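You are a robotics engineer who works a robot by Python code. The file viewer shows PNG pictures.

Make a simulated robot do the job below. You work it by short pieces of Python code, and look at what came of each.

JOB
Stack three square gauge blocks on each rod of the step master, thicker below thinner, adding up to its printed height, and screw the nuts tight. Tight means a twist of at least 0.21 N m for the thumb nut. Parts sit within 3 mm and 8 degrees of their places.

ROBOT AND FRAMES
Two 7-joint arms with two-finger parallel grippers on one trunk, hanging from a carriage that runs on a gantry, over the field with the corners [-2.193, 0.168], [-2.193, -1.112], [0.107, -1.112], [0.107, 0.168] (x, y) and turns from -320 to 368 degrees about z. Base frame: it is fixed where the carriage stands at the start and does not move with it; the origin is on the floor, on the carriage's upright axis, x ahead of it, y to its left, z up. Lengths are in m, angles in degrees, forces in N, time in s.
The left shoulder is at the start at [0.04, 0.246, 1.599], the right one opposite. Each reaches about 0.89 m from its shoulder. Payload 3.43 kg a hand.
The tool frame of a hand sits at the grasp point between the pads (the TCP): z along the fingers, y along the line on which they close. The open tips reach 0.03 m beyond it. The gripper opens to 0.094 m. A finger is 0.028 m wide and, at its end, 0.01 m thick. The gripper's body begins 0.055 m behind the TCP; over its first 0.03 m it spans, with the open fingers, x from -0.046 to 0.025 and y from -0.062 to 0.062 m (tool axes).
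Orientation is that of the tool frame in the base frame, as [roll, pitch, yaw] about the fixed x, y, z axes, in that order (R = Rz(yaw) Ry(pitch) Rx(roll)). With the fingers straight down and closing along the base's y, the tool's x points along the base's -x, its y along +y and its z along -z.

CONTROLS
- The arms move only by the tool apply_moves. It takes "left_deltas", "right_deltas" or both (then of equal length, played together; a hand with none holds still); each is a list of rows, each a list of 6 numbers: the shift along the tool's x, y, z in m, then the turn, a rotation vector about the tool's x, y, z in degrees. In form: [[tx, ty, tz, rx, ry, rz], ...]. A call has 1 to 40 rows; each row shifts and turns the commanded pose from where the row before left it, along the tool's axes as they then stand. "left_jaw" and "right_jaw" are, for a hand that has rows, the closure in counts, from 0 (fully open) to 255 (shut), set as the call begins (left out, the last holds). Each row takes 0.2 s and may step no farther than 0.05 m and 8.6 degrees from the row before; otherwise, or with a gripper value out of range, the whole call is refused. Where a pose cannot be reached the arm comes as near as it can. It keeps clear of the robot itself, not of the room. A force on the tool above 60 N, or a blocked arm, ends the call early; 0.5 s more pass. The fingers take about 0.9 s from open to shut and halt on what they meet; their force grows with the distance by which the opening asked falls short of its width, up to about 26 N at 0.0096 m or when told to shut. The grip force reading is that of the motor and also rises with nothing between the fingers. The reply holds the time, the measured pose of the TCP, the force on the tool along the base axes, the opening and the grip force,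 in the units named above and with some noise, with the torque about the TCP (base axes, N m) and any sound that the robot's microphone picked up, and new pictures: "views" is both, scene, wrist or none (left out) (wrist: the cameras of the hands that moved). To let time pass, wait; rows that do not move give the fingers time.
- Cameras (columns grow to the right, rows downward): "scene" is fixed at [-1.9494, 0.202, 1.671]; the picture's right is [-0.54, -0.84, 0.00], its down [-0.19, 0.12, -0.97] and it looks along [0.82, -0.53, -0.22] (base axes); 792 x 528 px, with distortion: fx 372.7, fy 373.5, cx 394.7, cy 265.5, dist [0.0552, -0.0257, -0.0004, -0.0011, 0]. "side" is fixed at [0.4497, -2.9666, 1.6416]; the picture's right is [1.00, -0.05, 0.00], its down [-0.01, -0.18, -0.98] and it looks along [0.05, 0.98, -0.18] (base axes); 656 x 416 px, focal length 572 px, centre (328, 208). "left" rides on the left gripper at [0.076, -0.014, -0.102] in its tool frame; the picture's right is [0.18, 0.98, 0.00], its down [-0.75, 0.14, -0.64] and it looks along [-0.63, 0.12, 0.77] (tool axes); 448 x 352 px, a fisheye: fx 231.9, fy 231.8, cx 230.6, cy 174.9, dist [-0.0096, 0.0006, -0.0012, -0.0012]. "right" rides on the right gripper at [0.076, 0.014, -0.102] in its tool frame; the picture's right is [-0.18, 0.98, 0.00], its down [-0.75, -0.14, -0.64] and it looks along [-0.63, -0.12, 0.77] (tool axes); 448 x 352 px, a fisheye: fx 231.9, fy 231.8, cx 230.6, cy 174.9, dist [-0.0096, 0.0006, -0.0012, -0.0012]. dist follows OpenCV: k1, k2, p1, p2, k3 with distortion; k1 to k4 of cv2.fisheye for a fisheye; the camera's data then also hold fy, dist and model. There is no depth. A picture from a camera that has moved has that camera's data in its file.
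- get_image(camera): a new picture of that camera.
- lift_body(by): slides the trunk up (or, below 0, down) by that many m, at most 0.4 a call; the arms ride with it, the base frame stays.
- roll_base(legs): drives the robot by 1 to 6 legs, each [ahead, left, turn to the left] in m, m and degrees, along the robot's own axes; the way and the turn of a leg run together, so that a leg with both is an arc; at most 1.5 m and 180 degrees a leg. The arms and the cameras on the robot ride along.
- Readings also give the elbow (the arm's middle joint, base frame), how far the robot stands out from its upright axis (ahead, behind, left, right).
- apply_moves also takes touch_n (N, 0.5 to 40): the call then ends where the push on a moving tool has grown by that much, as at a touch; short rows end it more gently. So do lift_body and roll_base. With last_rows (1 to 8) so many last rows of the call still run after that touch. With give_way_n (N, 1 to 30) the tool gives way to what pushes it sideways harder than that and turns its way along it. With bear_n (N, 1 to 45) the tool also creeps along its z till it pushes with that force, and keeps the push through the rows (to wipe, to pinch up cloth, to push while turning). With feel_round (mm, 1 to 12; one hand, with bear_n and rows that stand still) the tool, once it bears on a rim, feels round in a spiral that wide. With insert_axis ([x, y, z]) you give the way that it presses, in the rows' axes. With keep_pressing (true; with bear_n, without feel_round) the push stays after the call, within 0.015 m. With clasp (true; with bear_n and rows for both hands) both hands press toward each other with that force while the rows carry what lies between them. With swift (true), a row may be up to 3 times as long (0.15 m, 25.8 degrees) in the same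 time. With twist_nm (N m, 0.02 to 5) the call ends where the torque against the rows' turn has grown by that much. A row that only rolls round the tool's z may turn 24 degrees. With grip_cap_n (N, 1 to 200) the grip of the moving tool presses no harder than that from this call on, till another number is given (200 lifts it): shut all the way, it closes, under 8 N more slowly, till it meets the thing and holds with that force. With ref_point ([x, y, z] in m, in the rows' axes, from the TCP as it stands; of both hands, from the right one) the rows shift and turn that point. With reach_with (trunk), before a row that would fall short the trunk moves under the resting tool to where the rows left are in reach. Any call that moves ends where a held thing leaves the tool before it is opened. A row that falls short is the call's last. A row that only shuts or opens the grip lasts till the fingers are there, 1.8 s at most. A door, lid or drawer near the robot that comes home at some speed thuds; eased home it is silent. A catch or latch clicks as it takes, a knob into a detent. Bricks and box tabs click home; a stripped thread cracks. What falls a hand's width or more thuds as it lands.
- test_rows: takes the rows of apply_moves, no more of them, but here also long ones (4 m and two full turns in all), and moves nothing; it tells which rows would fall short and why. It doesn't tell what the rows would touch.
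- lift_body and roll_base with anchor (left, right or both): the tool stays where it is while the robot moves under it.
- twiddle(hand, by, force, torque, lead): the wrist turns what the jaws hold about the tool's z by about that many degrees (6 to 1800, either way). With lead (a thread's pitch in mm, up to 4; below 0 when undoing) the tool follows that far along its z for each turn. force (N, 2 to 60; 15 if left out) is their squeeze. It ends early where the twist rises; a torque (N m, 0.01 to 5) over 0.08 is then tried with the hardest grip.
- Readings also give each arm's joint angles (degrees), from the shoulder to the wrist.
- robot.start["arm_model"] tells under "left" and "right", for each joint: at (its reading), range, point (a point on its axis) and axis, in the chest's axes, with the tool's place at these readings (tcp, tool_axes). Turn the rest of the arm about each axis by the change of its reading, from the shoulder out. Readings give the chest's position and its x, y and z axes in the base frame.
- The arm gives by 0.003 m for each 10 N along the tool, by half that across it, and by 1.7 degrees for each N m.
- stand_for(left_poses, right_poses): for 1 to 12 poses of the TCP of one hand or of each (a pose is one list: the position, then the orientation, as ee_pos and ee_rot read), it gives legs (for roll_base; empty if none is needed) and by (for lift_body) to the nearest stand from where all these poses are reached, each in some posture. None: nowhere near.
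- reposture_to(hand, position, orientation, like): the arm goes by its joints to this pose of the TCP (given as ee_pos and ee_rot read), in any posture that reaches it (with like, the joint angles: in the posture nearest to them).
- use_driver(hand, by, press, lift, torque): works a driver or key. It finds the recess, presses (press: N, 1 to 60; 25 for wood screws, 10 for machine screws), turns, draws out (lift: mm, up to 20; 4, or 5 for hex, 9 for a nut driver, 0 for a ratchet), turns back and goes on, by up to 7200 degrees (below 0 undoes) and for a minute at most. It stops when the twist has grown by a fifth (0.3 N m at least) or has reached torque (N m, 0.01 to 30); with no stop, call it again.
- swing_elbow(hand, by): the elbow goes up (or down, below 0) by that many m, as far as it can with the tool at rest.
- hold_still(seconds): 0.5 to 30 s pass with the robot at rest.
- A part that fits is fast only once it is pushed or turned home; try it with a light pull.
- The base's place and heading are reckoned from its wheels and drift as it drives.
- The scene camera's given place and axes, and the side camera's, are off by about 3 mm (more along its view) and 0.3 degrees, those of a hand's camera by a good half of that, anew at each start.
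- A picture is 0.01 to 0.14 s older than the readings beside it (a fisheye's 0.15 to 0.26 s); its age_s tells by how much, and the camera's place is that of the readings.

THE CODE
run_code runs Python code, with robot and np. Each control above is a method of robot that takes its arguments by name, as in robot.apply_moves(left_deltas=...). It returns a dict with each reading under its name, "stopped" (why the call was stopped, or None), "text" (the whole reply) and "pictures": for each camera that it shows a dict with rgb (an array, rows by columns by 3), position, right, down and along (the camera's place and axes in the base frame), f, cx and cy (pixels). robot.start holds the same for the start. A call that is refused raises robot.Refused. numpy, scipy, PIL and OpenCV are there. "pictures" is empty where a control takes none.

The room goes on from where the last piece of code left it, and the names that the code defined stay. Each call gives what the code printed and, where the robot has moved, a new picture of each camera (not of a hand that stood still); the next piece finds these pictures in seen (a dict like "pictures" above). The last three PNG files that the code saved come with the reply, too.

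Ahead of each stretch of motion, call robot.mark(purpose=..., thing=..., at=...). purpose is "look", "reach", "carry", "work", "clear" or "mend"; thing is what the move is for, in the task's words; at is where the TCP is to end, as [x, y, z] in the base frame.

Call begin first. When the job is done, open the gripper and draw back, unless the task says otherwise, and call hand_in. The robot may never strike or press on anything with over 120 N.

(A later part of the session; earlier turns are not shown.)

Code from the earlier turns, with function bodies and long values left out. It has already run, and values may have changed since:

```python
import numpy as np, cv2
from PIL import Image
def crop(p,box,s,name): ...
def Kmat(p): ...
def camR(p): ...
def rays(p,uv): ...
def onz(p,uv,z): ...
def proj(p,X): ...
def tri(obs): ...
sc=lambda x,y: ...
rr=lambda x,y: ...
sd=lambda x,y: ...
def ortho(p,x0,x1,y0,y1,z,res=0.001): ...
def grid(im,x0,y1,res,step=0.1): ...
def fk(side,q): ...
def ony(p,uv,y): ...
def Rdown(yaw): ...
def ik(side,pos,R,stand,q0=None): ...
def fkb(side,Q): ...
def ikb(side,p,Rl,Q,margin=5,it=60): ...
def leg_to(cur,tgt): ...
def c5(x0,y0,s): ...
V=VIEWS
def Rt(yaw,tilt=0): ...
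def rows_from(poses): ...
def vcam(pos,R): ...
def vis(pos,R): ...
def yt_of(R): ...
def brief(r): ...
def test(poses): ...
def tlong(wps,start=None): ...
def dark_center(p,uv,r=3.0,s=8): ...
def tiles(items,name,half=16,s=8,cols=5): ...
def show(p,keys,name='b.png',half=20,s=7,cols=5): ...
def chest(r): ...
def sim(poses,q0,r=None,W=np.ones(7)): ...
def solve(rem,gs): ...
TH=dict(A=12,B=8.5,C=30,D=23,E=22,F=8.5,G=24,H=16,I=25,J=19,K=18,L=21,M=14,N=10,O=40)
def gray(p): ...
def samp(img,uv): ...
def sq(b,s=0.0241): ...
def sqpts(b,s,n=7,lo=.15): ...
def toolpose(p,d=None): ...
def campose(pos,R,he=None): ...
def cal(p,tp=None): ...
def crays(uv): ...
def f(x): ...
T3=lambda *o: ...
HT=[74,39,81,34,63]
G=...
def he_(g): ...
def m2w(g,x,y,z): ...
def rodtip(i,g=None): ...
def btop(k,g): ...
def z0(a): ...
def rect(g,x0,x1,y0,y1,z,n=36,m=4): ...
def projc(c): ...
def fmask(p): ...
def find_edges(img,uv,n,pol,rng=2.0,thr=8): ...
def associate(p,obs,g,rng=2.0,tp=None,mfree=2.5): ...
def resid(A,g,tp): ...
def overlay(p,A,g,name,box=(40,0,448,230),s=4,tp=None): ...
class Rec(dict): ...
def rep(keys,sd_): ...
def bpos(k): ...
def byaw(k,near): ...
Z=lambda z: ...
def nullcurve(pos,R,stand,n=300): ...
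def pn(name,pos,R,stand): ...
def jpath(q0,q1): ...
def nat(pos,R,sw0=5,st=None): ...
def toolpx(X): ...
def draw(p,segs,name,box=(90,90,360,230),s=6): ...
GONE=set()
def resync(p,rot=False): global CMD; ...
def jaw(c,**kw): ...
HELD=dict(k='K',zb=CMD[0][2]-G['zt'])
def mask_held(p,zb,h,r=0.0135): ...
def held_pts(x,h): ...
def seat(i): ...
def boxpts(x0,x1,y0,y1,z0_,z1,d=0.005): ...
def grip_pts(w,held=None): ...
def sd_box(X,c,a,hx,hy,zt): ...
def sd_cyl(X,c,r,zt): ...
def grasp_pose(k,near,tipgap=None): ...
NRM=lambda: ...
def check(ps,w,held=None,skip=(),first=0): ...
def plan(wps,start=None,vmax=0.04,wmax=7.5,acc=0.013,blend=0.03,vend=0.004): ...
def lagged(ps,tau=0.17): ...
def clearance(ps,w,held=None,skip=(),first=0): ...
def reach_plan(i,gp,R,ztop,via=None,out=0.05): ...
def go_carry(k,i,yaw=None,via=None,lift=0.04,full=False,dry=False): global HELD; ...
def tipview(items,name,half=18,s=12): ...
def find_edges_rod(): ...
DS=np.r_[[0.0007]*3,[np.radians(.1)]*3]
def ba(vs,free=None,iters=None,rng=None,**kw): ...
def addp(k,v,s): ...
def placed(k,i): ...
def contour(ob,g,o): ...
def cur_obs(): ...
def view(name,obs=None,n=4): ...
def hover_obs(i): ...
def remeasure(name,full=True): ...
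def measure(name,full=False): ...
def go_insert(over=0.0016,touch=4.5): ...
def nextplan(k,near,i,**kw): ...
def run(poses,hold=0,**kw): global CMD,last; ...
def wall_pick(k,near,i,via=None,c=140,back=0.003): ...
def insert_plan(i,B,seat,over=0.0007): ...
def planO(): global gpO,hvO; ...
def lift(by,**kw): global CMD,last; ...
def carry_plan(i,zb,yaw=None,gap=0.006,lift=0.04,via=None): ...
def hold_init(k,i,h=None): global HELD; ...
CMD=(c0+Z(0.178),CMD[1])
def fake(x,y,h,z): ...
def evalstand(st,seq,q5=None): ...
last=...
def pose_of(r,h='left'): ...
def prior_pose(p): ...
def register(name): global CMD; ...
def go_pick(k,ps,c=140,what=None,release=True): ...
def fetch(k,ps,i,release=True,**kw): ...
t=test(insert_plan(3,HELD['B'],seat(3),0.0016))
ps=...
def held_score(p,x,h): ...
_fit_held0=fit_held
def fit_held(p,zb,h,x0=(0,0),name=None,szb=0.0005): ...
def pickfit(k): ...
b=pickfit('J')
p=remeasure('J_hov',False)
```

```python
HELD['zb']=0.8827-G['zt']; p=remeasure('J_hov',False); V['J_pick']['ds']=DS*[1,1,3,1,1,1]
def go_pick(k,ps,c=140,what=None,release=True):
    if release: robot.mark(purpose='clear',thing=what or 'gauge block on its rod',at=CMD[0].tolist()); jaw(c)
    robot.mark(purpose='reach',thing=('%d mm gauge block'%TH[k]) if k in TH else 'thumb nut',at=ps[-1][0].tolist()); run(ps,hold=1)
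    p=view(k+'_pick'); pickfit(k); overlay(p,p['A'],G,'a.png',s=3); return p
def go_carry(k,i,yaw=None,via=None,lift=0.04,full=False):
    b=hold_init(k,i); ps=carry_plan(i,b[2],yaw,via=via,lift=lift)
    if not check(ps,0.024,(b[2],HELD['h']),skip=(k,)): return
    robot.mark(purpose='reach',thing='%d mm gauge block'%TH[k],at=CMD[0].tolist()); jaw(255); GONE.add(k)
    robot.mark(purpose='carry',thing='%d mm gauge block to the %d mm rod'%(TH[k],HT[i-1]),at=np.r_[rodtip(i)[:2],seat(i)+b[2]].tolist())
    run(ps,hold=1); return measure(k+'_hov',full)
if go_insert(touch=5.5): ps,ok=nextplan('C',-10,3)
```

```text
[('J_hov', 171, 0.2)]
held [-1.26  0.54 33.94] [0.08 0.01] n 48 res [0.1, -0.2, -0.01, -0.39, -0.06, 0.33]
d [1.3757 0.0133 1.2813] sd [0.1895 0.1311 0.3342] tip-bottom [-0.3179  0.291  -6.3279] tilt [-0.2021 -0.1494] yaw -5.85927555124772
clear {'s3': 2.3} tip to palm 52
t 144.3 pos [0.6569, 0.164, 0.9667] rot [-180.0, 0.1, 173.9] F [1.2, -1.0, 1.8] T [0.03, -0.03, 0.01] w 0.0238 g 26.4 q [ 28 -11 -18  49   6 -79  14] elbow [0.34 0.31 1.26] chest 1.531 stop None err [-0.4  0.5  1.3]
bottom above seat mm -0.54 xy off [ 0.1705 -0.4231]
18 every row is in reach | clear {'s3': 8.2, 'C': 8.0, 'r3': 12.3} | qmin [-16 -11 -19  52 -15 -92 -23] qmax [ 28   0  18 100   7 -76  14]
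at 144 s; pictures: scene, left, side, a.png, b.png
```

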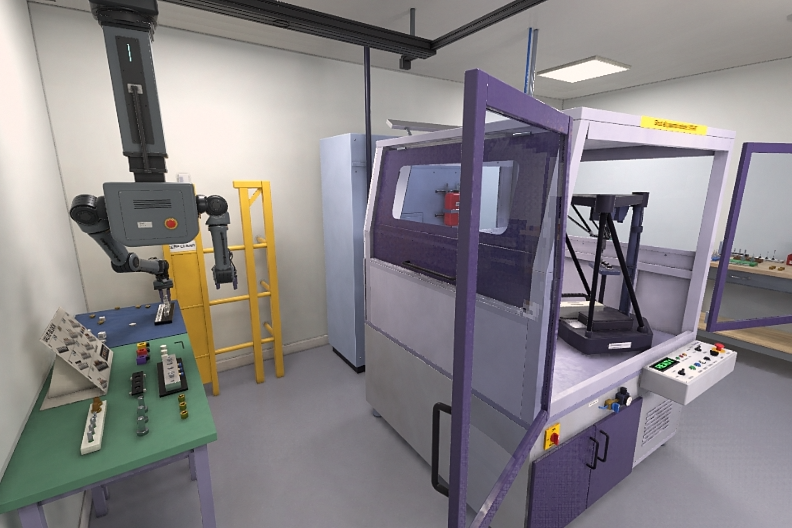

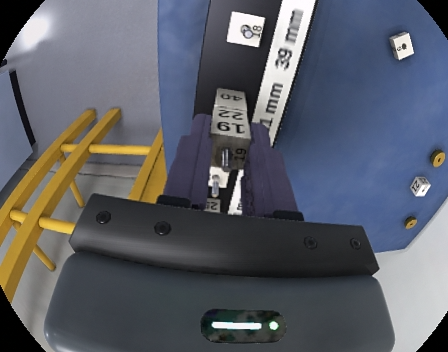

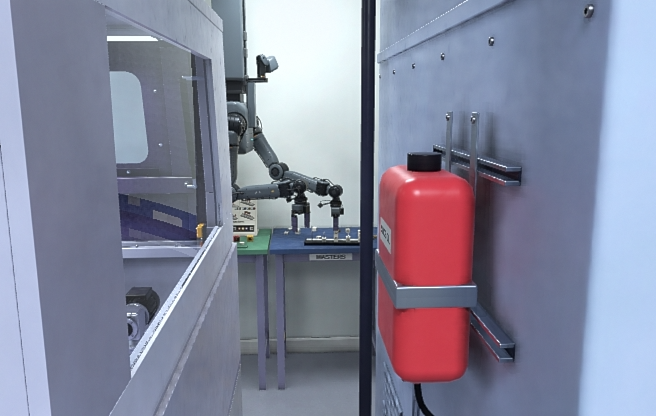

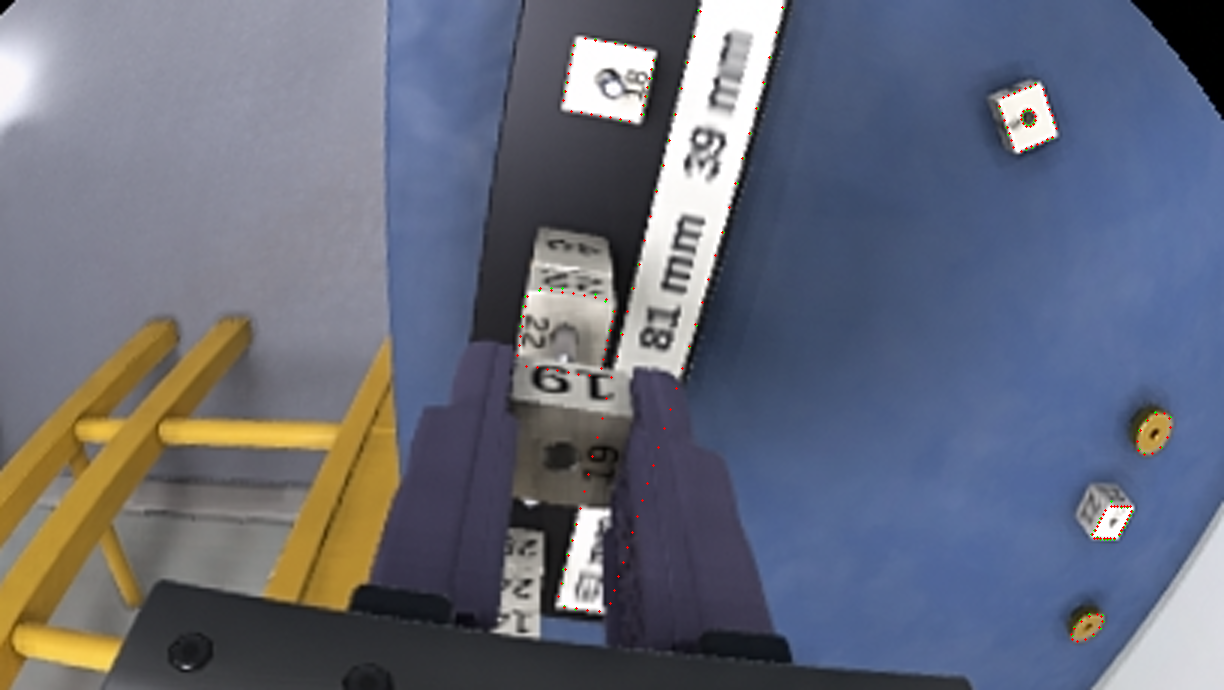

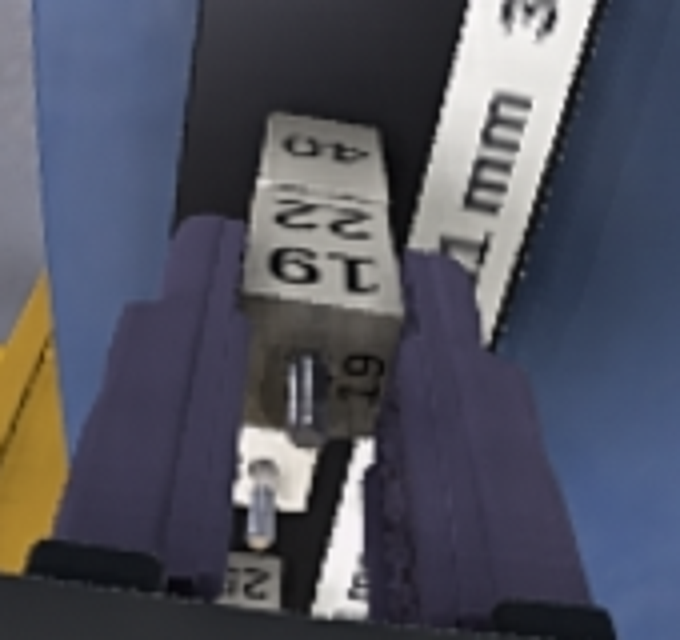

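```python
p=fetch('C',ps,1,lift=0.05)
```

```text
t 145.2 pos [0.6566, 0.1641, 0.9654] rot [-180.0, 0.1, 173.9] F [-0.2, -0.5, -0.4] T [0.0, 0.01, 0.0] w 0.0426 g 0.1 q [ 28 -11 -18  49   6 -79  14] elbow [0.34 0.31 1.26] chest 1.531 stop None err [-0.8  1.  -1.1]
t 149.1 pos [0.4434, 0.4637, 0.8926] rot [-179.9, 0.2, 155.6] F [-1.0, -0.6, -0.2] T [-0.01, -0.02, -0.05] w 0.0426 g 0.1 q [-15  -1  17  92 -14 -76 -22] elbow [0.11 0.41 1.2 ] chest 1.531 stop None err [-0.   1.2 -0.4]
[('C_pick', 105, 0.24)]
d [0.4578 0.0684 0.1566] in tool [-0.1123 -1.0391 43.6317]
15 every row is in reach | clear {'r1': 6.0} | qmin [-17  -4 -29  91 -16 -98 -22] qmax [  4   2  18 104   5 -78  23]
t 150.0 pos [0.4433, 0.4636, 0.8925] rot [-179.9, 0.2, 155.6] F [0.3, 0.1, -0.4] T [0.04, -0.03, 0.0] w 0.0233 g 25.7 q [-15  -1  17  92 -14 -76 -22] elbow [0.11 0.41 1.2 ] chest 1.531 stop None err [-0.4 -0.1 -0.2]
t 153.2 pos [0.5204, 0.1776, 1.0093] rot [179.8, 0.0, 173.8] F [-0.5, -0.3, -1.0] T [-0.01, 0.03, -0.02] w 0.0233 g 25.9 q [  4  -2 -29  91   5 -96  23] elbow [0.22 0.37 1.2 ] chest 1.531 stop None err [-2.2  0.4 -1.3]
[('C_hov', 116, 0.18)]
held [-0.91  0.73 43.72] [ 0.22 -0.01] n 47 res [-0.11, -0.19, -0.05, -0.14, -0.12, 0.22]
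d [ 1.0816 -0.078   1.0878] sd [0.283  0.1915 0.4467] tip-bottom [ 0.6915 -0.3477 -5.9085] tilt [0.0841 0.2674] yaw -5.964737382504268
at 153 s; pictures: scene, left, side, b.png, a.png
```

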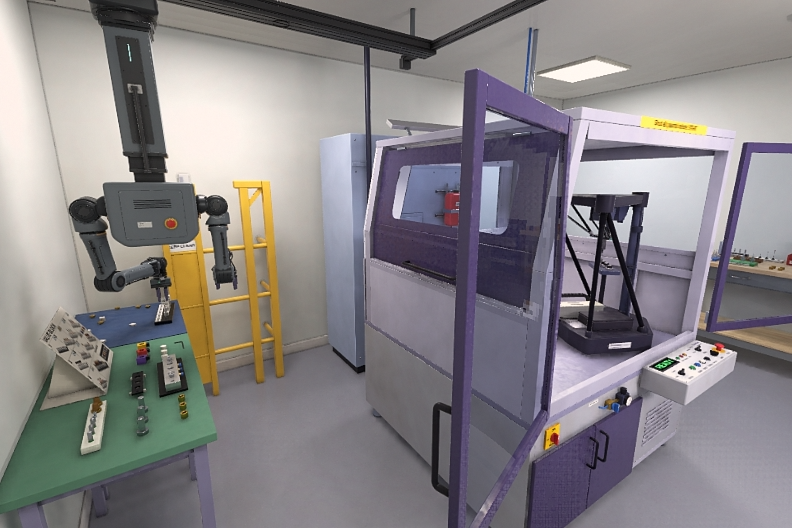

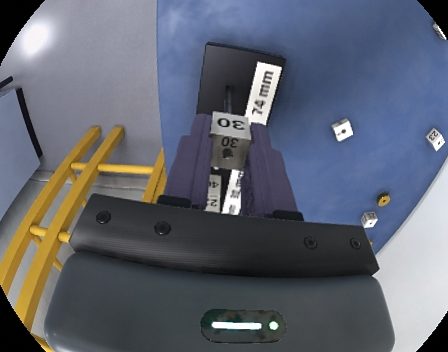

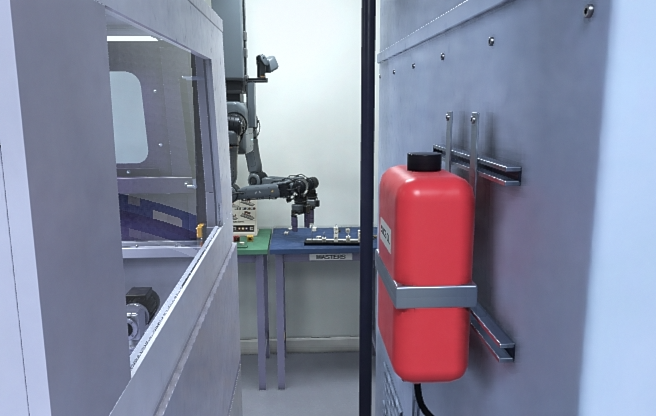

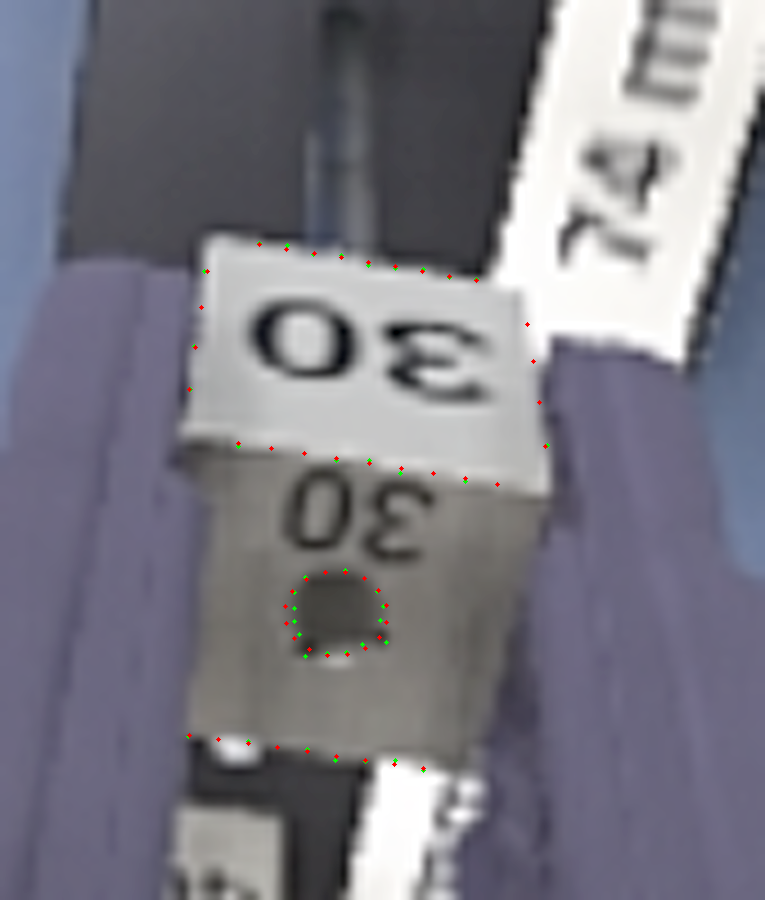

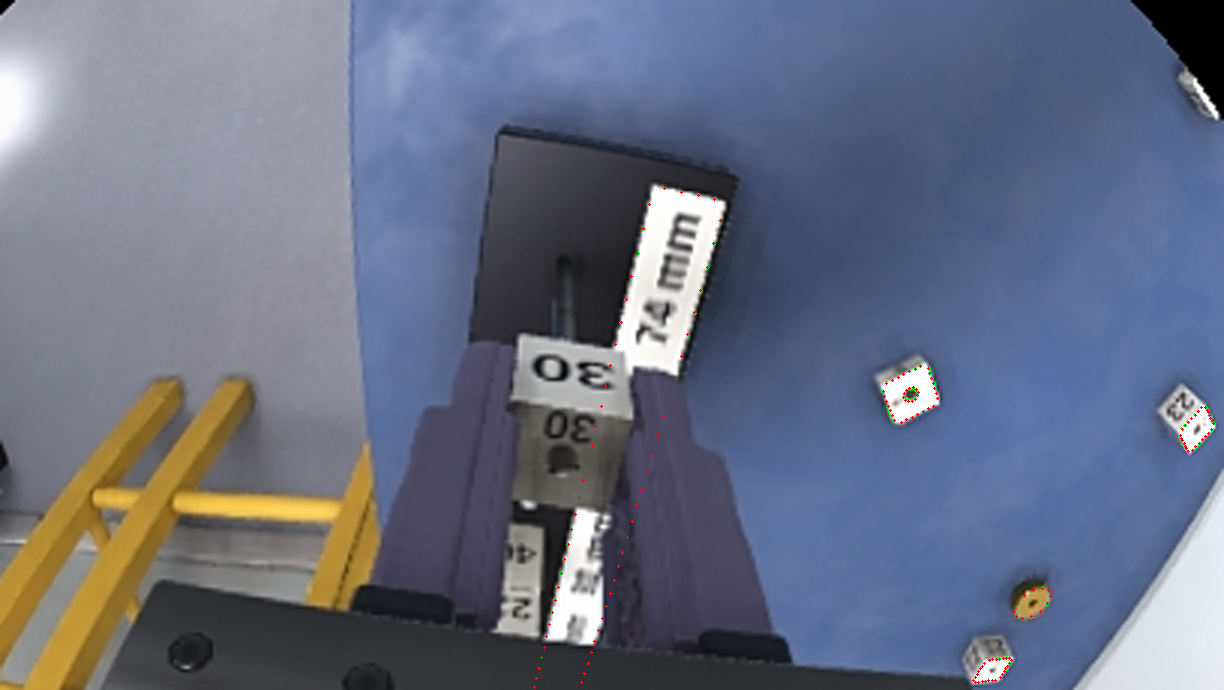

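```python
def cycle(k,near,i_from,i_to,**kw):
    t=test(insert_plan(i_from,HELD['B'],seat(i_from),0.0016)); print(t)
    if t.startswith('every') and go_insert(touch=5.5):
        Image.open('b.png').save('c.png')
        ps,ok=nextplan(k,near,i_from)
        if ok: return fetch(k,ps,i_to,**kw)
p=cycle('D',-10,1,1,lift=0.05)
```

```text
every row is in reach
clear {'plate': 11.6} tip to palm 7
t 158.7 pos [0.5226, 0.177, 0.914] rot [179.8, 0.1, 173.8] F [-0.4, -0.4, 0.5] T [-0.01, 0.01, 0.01] w 0.0233 g 25.5 q [  6  -4 -27  73   4 -80  22] elbow [0.22 0.36 1.2 ] chest 1.531 stop None err [0.5 0.2 0.8]
bottom above seat mm -0.99 xy off [ 0.2057 -0.4022]
19 every row is in reach | clear {'s1': 7.8, 'D': 7.0, 'r1': 9.3, 'plate': 13.7} | qmin [ -3  -4 -28  69 -20 -96 -27] qmax [  5   7  24  95   5 -75  22]
t 159.5 pos [0.5227, 0.1764, 0.9127] rot [179.9, 0.1, 173.8] F [0.6, 0.1, -0.6] T [0.02, 0.03, -0.01] w 0.0425 g 0.1 q [  6  -4 -27  72   4 -80  22] elbow [0.22 0.36 1.2 ] chest 1.531 stop None err [ 0.4 -0.1 -1.1]
t 163.4 pos [0.5499, 0.5332, 0.886] rot [180.0, 0.1, 152.1] F [0.0, 0.0, 0.7] T [0.01, 0.0, 0.03] w 0.0425 g 0.1 q [  4   7  21  69 -18 -74 -27] elbow [0.22 0.45 1.2 ] chest 1.531 stop None err [ 0.7  1.3 -0. ]
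[('D_pick', 86, 0.22)]
d [ 0.0836 -0.6838  2.602 ] in tool [ 0.6083 -0.513  39.5   ]
17 every row is in reach | clear {'r1': 6.0} | qmin [ -3  -2 -28  72 -21 -97 -27] qmax [  4   6  24  97   4 -77  24]
t 164.6 pos [0.5496, 0.5329, 0.8862] rot [179.9, 0.1, 152.1] F [-0.6, 0.0, -0.8] T [0.0, 0.04, 0.01] w 0.0230 g 26.1 q [  4   7  21  69 -18 -74 -27] elbow [0.22 0.45 1.2 ] chest 1.531 stop None err [-0.3  0.7 -2.3]
t 168.2 pos [0.5229, 0.1774, 1.0032] rot [179.9, -0.2, 174.0] F [0.5, 0.6, -0.9] T [-0.01, 0.02, -0.02] w 0.0230 g 25.6 q [  5  -2 -28  90   4 -95  23] elbow [0.22 0.37 1.19] chest 1.531 stop None err [-0.4  0.3 -3.3]
[('D_hov', 106, 0.26)]
held [-1.22  0.83 38.7 ] [ 0.2  -0.12] n 49 res [-0.17, -0.26, -0.15, -0.36, -0.23, 0.05]
d [0.1057 0.4359 1.4282] sd [0.2418 0.1818 0.4109] tip-bottom [-0.8393 -0.5565 -5.3931] tilt [-0.0772  0.291 ] yaw -5.840139018729019
at 168 s; pictures: scene, left, side, c.png, b.png, a.png
```

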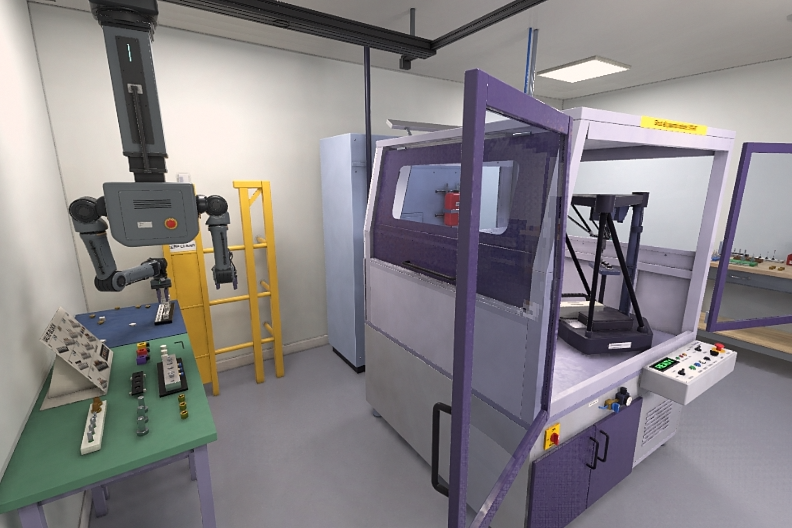

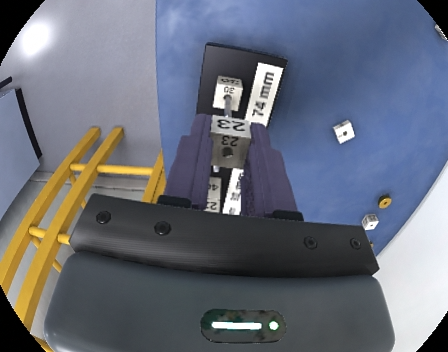

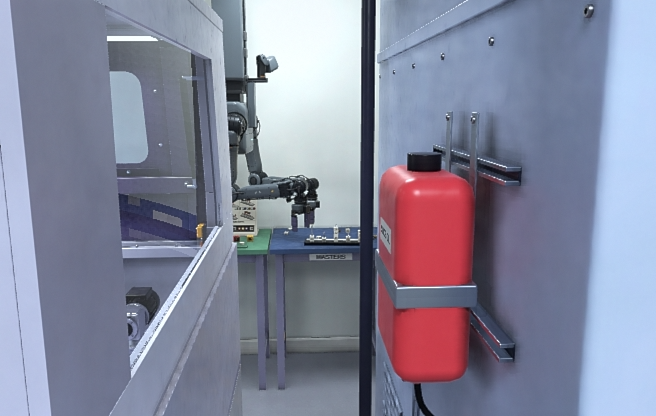

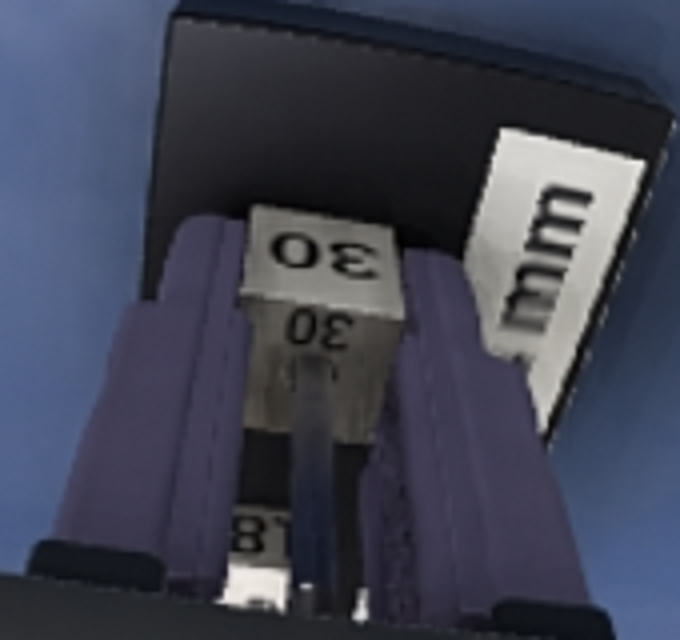

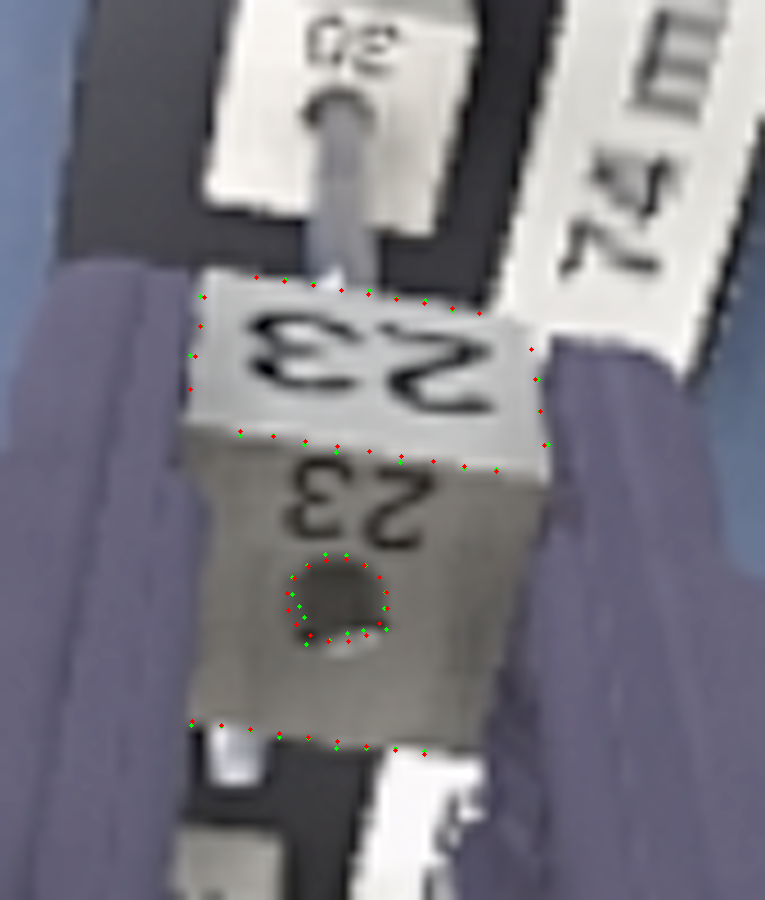

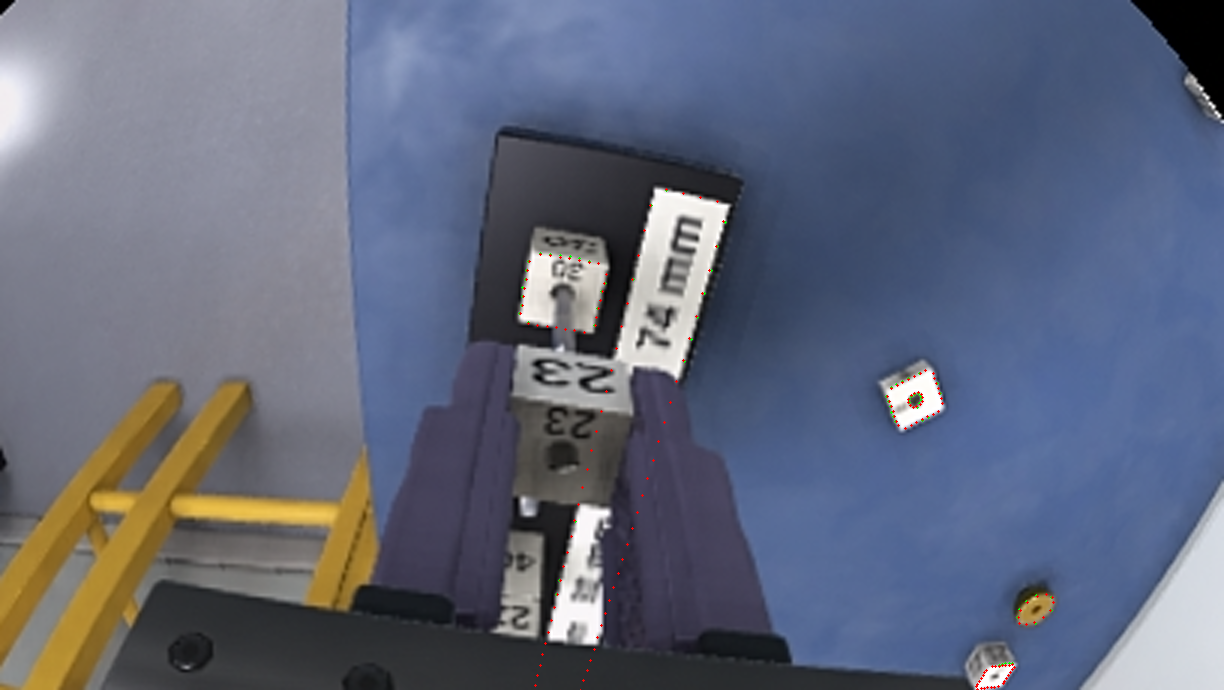

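```python
def zread(p): return p['pr'][0][2]+0.0003
def resync(p,rot=False):
    global CMD
    tp=toolpose(p); CMD=(np.r_[tp[0][:2],zread(p)],tp[1] if rot else CMD[1])
def hold_init(k,i,h=None):
    global HELD
    p=V[k+'_pick']; resync(p); tp=toolpose(p); b=tp[1].T@(bpos(k)+Z(G['zt'])-CMD[0]); HELD=dict(k=k,zb=b[2],x=b[0],h=h or TH[k]/1000,i=i); return b
def remeasure(name,full=True):
    p=V[name]; i=HELD['i']; p['ds']=DS*[1,1,2.5,1,1,1]; s=ba([name],free=[]); 
    if full: s=ba(list(V),verbose=False)
    hx=fit_held(p,HELD['zb'],HELD['h'],(HELD['x'],0.0005),name='b.png'); tp=toolpose(p); resync(p); B=CMD[0]+tp[1]@hx[:3]; HELD['B']=B; HELD['hx']=hx
    print('d',p['d'][:3]*1000,'sd',s[name][:3]*1000,'tip-bottom',(rodtip(i)-B)*1000,'tilt',np.degrees(tp[1][:2,2]),'yaw',yt_of(tp[1])); overlay(p,p['A'],G,'a.png',s=3); return p
_pickfit0=pickfit
def pickfit(k): V[k+'_pick']['ds']=DS*[1,1,2.5,1,1,1]; return _pickfit0(k)
V['D_pick']['ds']=DS*[1,1,3,1,1,1]
HELD['zb']=zread(V['D_pick'])-G['zt']; remeasure('D_hov',False)
p=cycle('A',-10,1,2,lift=0.05)
```

```text
[('D_hov', 106, 0.22)]
held [-0.62  0.64 37.64] [ 0.14 -0.02] n 48 res [0.07, -0.23, 0.11, -0.31, 0.05, -0.12]
d [-0.0562  0.4636  2.149 ] sd [0.2482 0.1879 0.4905] tip-bottom [-0.046  -0.3918 -5.3215] tilt [-0.1032  0.2087] yaw -5.846081073638459
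every row is in reach
clear {'s1': 6.0} tip to palm 31
t 172.5 pos [0.5218, 0.1774, 0.9382] rot [179.9, -0.2, 174.0] F [-0.1, 0.3, -0.4] T [0.05, -0.02, -0.03] w 0.0230 g 25.8 q [  5  -3 -28  78   4 -84  23] elbow [0.22 0.36 1.2 ] chest 1.531 stop None err [-0.7  0.5  1.1]
bottom above seat mm -0.22 xy off [ 0.4789 -0.2368]
18 every row is in reach | clear {'s1': 8.1, 'A': 8.3, 'r1': 12.0} | qmin [-27  -5 -28  80 -18 -96 -17] qmax [  5   2  18 107   4 -72  23]
t 173.5 pos [0.5218, 0.1775, 0.9382] rot [179.9, -0.2, 174.0] F [0.0, -0.1, 0.5] T [0.0, 0.01, 0.04] w 0.0424 g 0.1 q [  5  -3 -28  78   4 -84  23] elbow [0.22 0.36 1.2 ] chest 1.531 stop None err [-1.2  0.8 -0.1]
t 177.3 pos [0.3728, 0.4606, 0.8815] rot [-179.9, 0.1, 158.6] F [0.5, -0.3, 0.1] T [-0.01, -0.02, 0.03] w 0.0424 g 0.0 q [-26  -2  16  98 -16 -72 -17] elbow [0.05 0.41 1.21] chest 1.531 stop None err [-0.6  1.7 -1.5]
[('A_pick', 52, 0.19)]
d [ 0.3374 -0.4812  2.0525] in tool [-0.8197 -0.4818 34.6586]
17 every row is in reach | clear {'r2': 6.0} | qmin [-27  -7 -23  69 -19 -90 -17] qmax [ 15   1  18 107   5 -73  18]
t 178.2 pos [0.3733, 0.4587, 0.8823] rot [-179.9, 0.1, 158.6] F [0.1, 0.6, -0.4] T [0.0, 0.01, -0.01] w 0.0235 g 25.7 q [-26  -2  16  98 -16 -72 -17] elbow [0.05 0.41 1.21] chest 1.531 stop None err [ 0.4 -1.   0.4]
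t 182.0 pos [0.5904, 0.1709, 0.966] rot [-179.9, 0.0, 174.2] F [0.5, -0.2, -0.8] T [0.01, -0.01, 0.03] w 0.0235 g 26.4 q [ 15  -7 -23  69   5 -85  18] elbow [0.27 0.34 1.22] chest 1.531 stop None err [0.9 0.5 1.1]
[('A_hov', 168, 0.19)]
held [-0.91  0.58 32.92] [-0.27  0.1 ] n 48 res [0.5, 0.02, -0.43, -0.17, 0.24, -0.48]
d [ 0.7652 -0.5929 -0.1328] sd [0.102  0.0982 0.3363] tip-bottom [-1.0822  0.5473 -7.1635] tilt [-0.0102 -0.0748] yaw -6.018597435238746
at 182 s; pictures: scene, left, side, c.png, b.png, a.png
```

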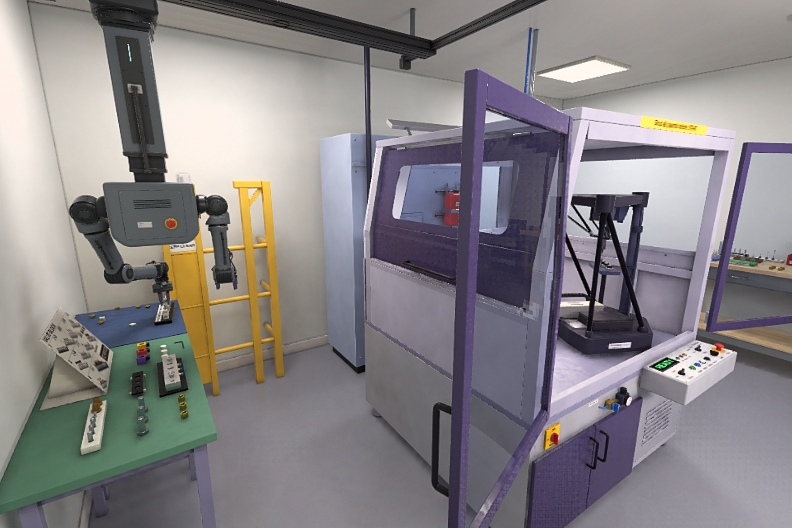

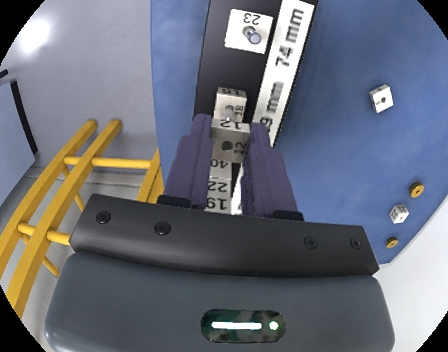

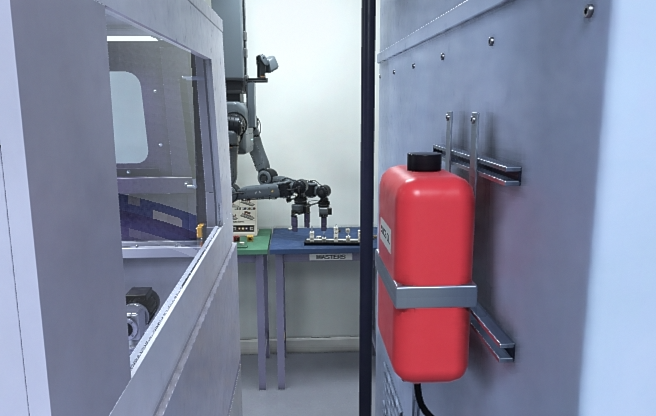

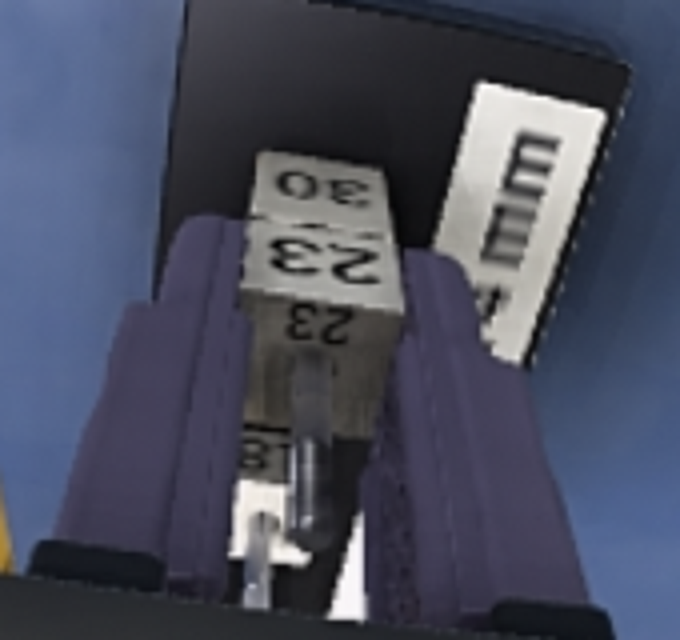

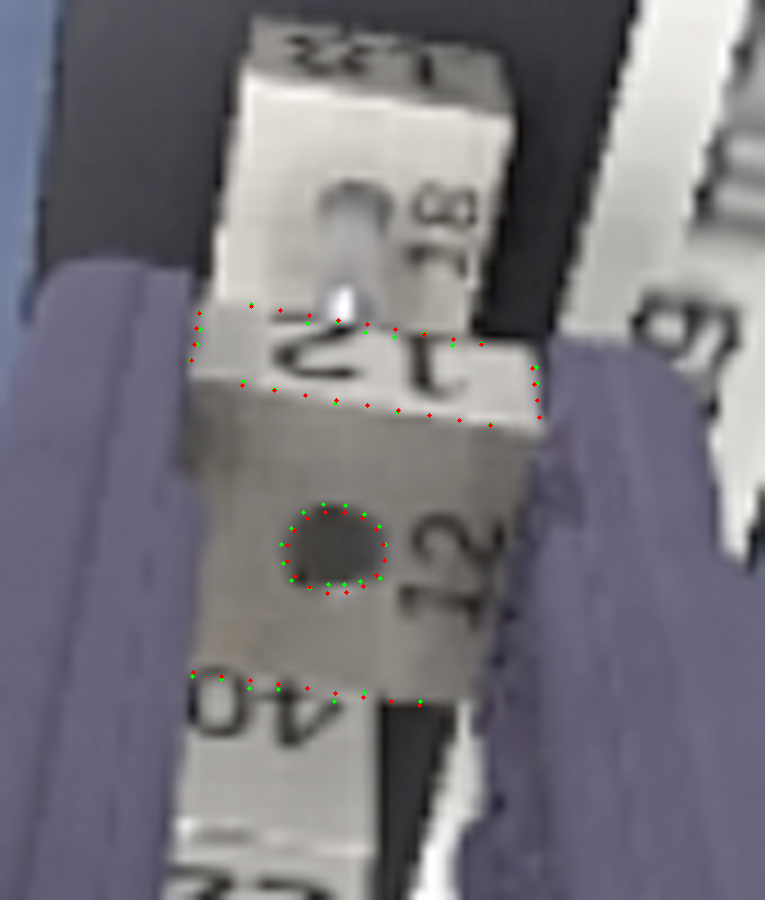

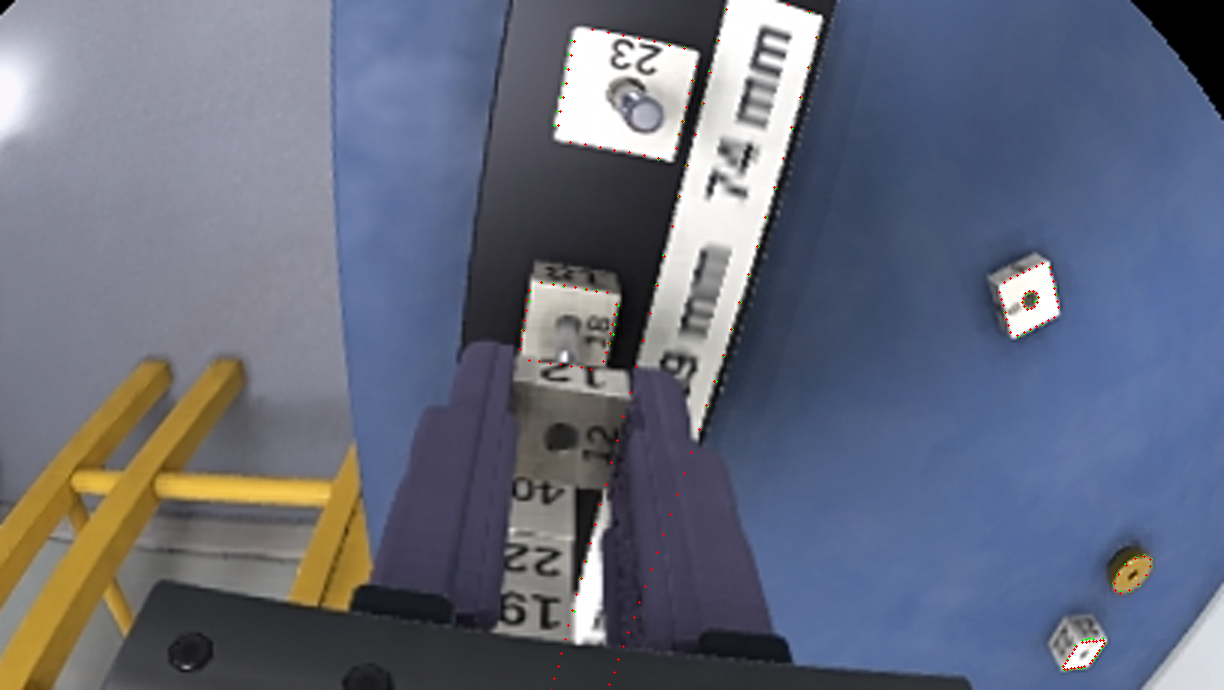

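```python
HELD['hx'][0]+=0.0004; HELD['B']=HELD['B']+CMD[1]@[0.0004,0,0]
def go_pick(k,ps,c=140,what=None,release=True):
    if release:
        robot.mark(purpose='clear',thing=what or 'gauge block on its rod',at=CMD[0].tolist()); jaw(c)
        dz=0.7*(ps[0][0][2]-pose_of(last)[0][2]-0.0003); ps=[(ps[0][0]-Z(dz),ps[0][1])]+ps[1:]
    robot.mark(purpose='reach',thing=('%d mm gauge block'%TH[k]) if k in TH else 'thumb nut',at=ps[-1][0].tolist()); run(ps)
    p=view(k+'_pick'); pickfit(k); overlay(p,p['A'],G,'a.png',s=3); return p
p=cycle('F',10,2,2,lift=0.05)
```

```text
every row is in reach
clear {'s2': 1.3} tip to palm 49
t 185.8 pos [0.5907, 0.1704, 0.9236] rot [-179.9, 0.0, 174.3] F [0.7, -0.8, -0.3] T [0.03, 0.01, -0.02] w 0.0235 g 25.9 q [ 17  -8 -22  59   5 -78  18] elbow [0.28 0.33 1.22] chest 1.531 stop stopped in row 15 (left hand): the force on the tool changed by as m err [0.5 0.1 3.2]
bottom above seat mm 0.4 xy off [ 0.1751 -0.4599]
15 every row is in reach | clear {'s2': 8.0, 'F': 8.3, 'r2': 12.5} | qmin [  5  -8 -23  62   3 -88  15] qmax [ 16  -3  -2  77  17 -74  30]
t 186.6 pos [0.5907, 0.1704, 0.9236] rot [-179.9, 0.0, 174.3] F [-0.4, 0.1, -0.5] T [0.0, -0.04, -0.01] w 0.0422 g 0.0 q [ 17  -8 -22  59   5 -78  18] elbow [0.28 0.33 1.22] chest 1.531 stop None err [ 0.3  0.6 -0.1]
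t 189.7 pos [0.568, 0.3356, 0.8798] rot [180.0, -0.2, -142.7] F [-1.8, -1.4, 6.7] T [-0.02, -0.09, 0.01] w 0.0424 g 0.2 q [  7  -5  -2  67  16 -74  29] elbow [0.23 0.37 1.2 ] chest 1.531 stop None err [-0.5 -1.2 -1. ]
[('F_pick', 52, 0.2)]
d [0.1075 1.0022 0.7243] in tool [-0.7406 -0.1529 31.3905]
at 190 s; pictures: scene, left, side, b.png, c.png, a.png
```

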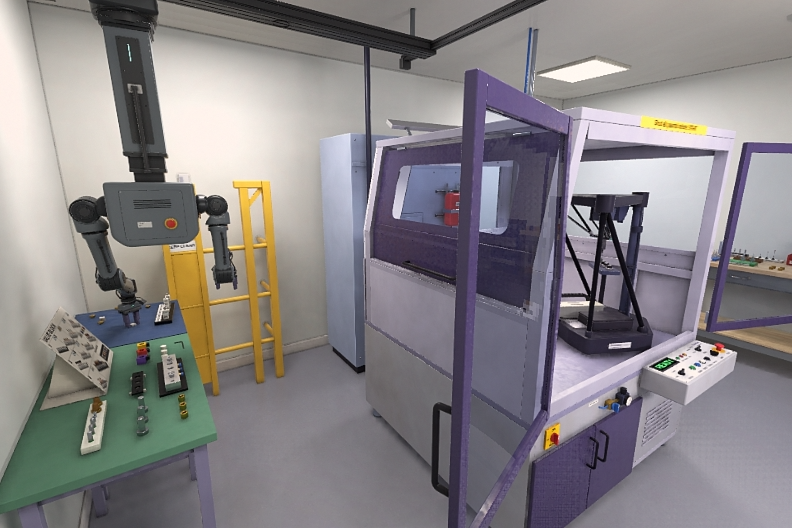

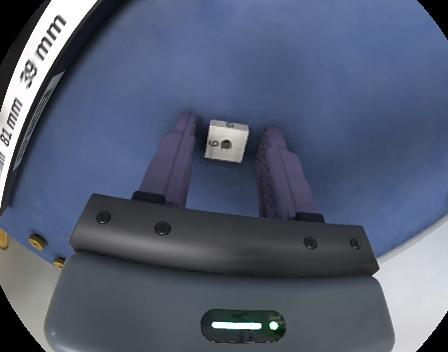

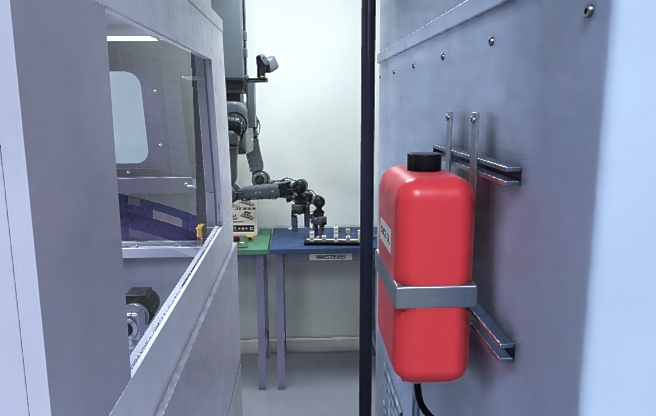

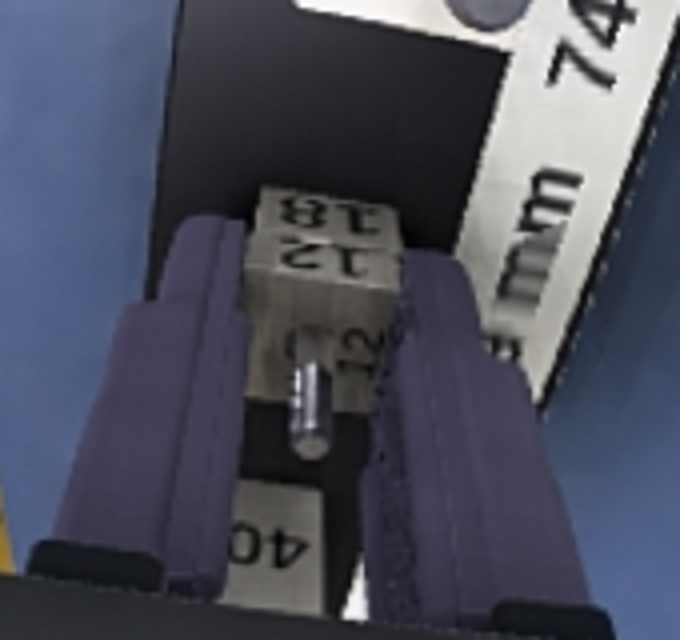

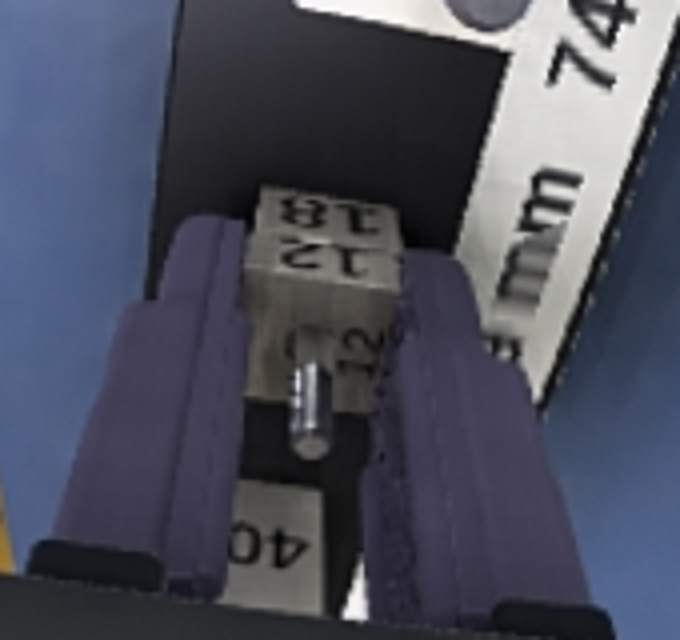

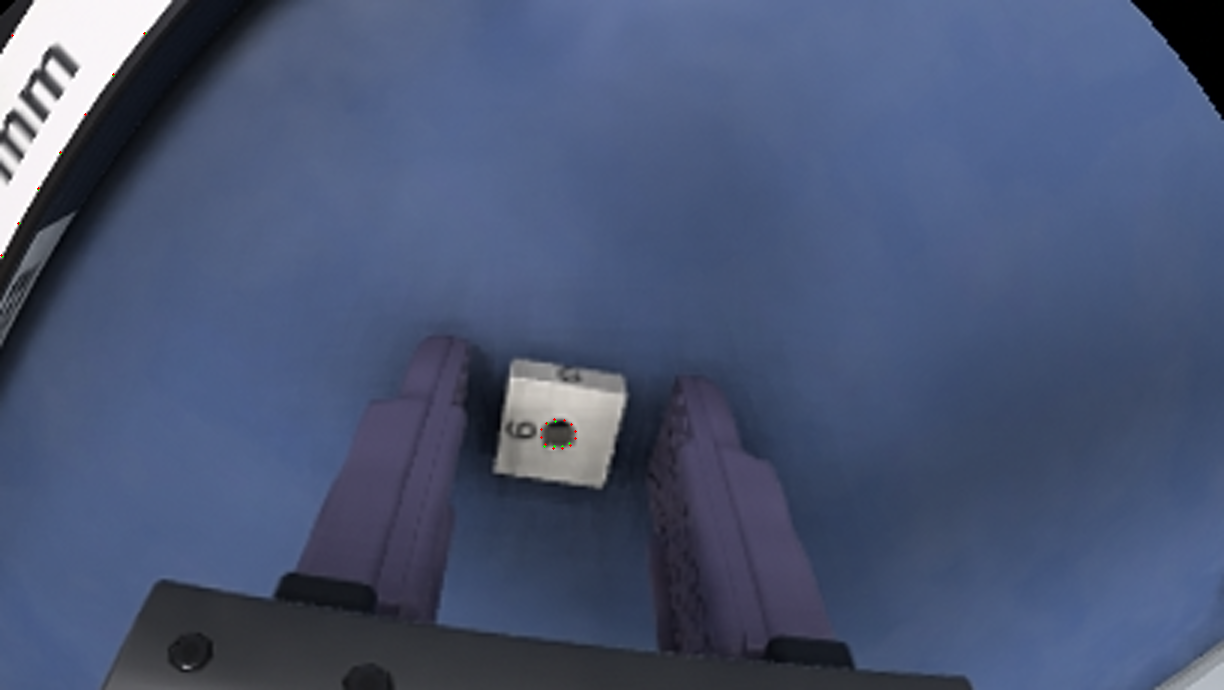

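```python
robot.mark(purpose='reach',thing='9 mm gauge block',at=(CMD[0]+Z(.002)).tolist())
run([CMD,(CMD[0]+Z(0.0022),CMD[1])],hold=1)
p=view('F_pick'); pickfit('F')
```

```text
t 190.1 pos [0.5681, 0.3369, 0.88] rot [179.9, -0.2, -142.7] F [-0.5, -0.2, 0.3] T [0.02, 0.0, 0.02] w 0.0425 g 0.1 q [  7  -5  -2  67  16 -74  29] elbow [0.23 0.37 1.2 ] chest 1.531 stop None err [-0.4  0.1 -3. ]
[('F_pick', 53, 0.21)]
d [-0.1946 -0.2078  0.5532] in tool [-1.1261 -0.3525 31.4741]
at 190 s; pictures: scene, side
```

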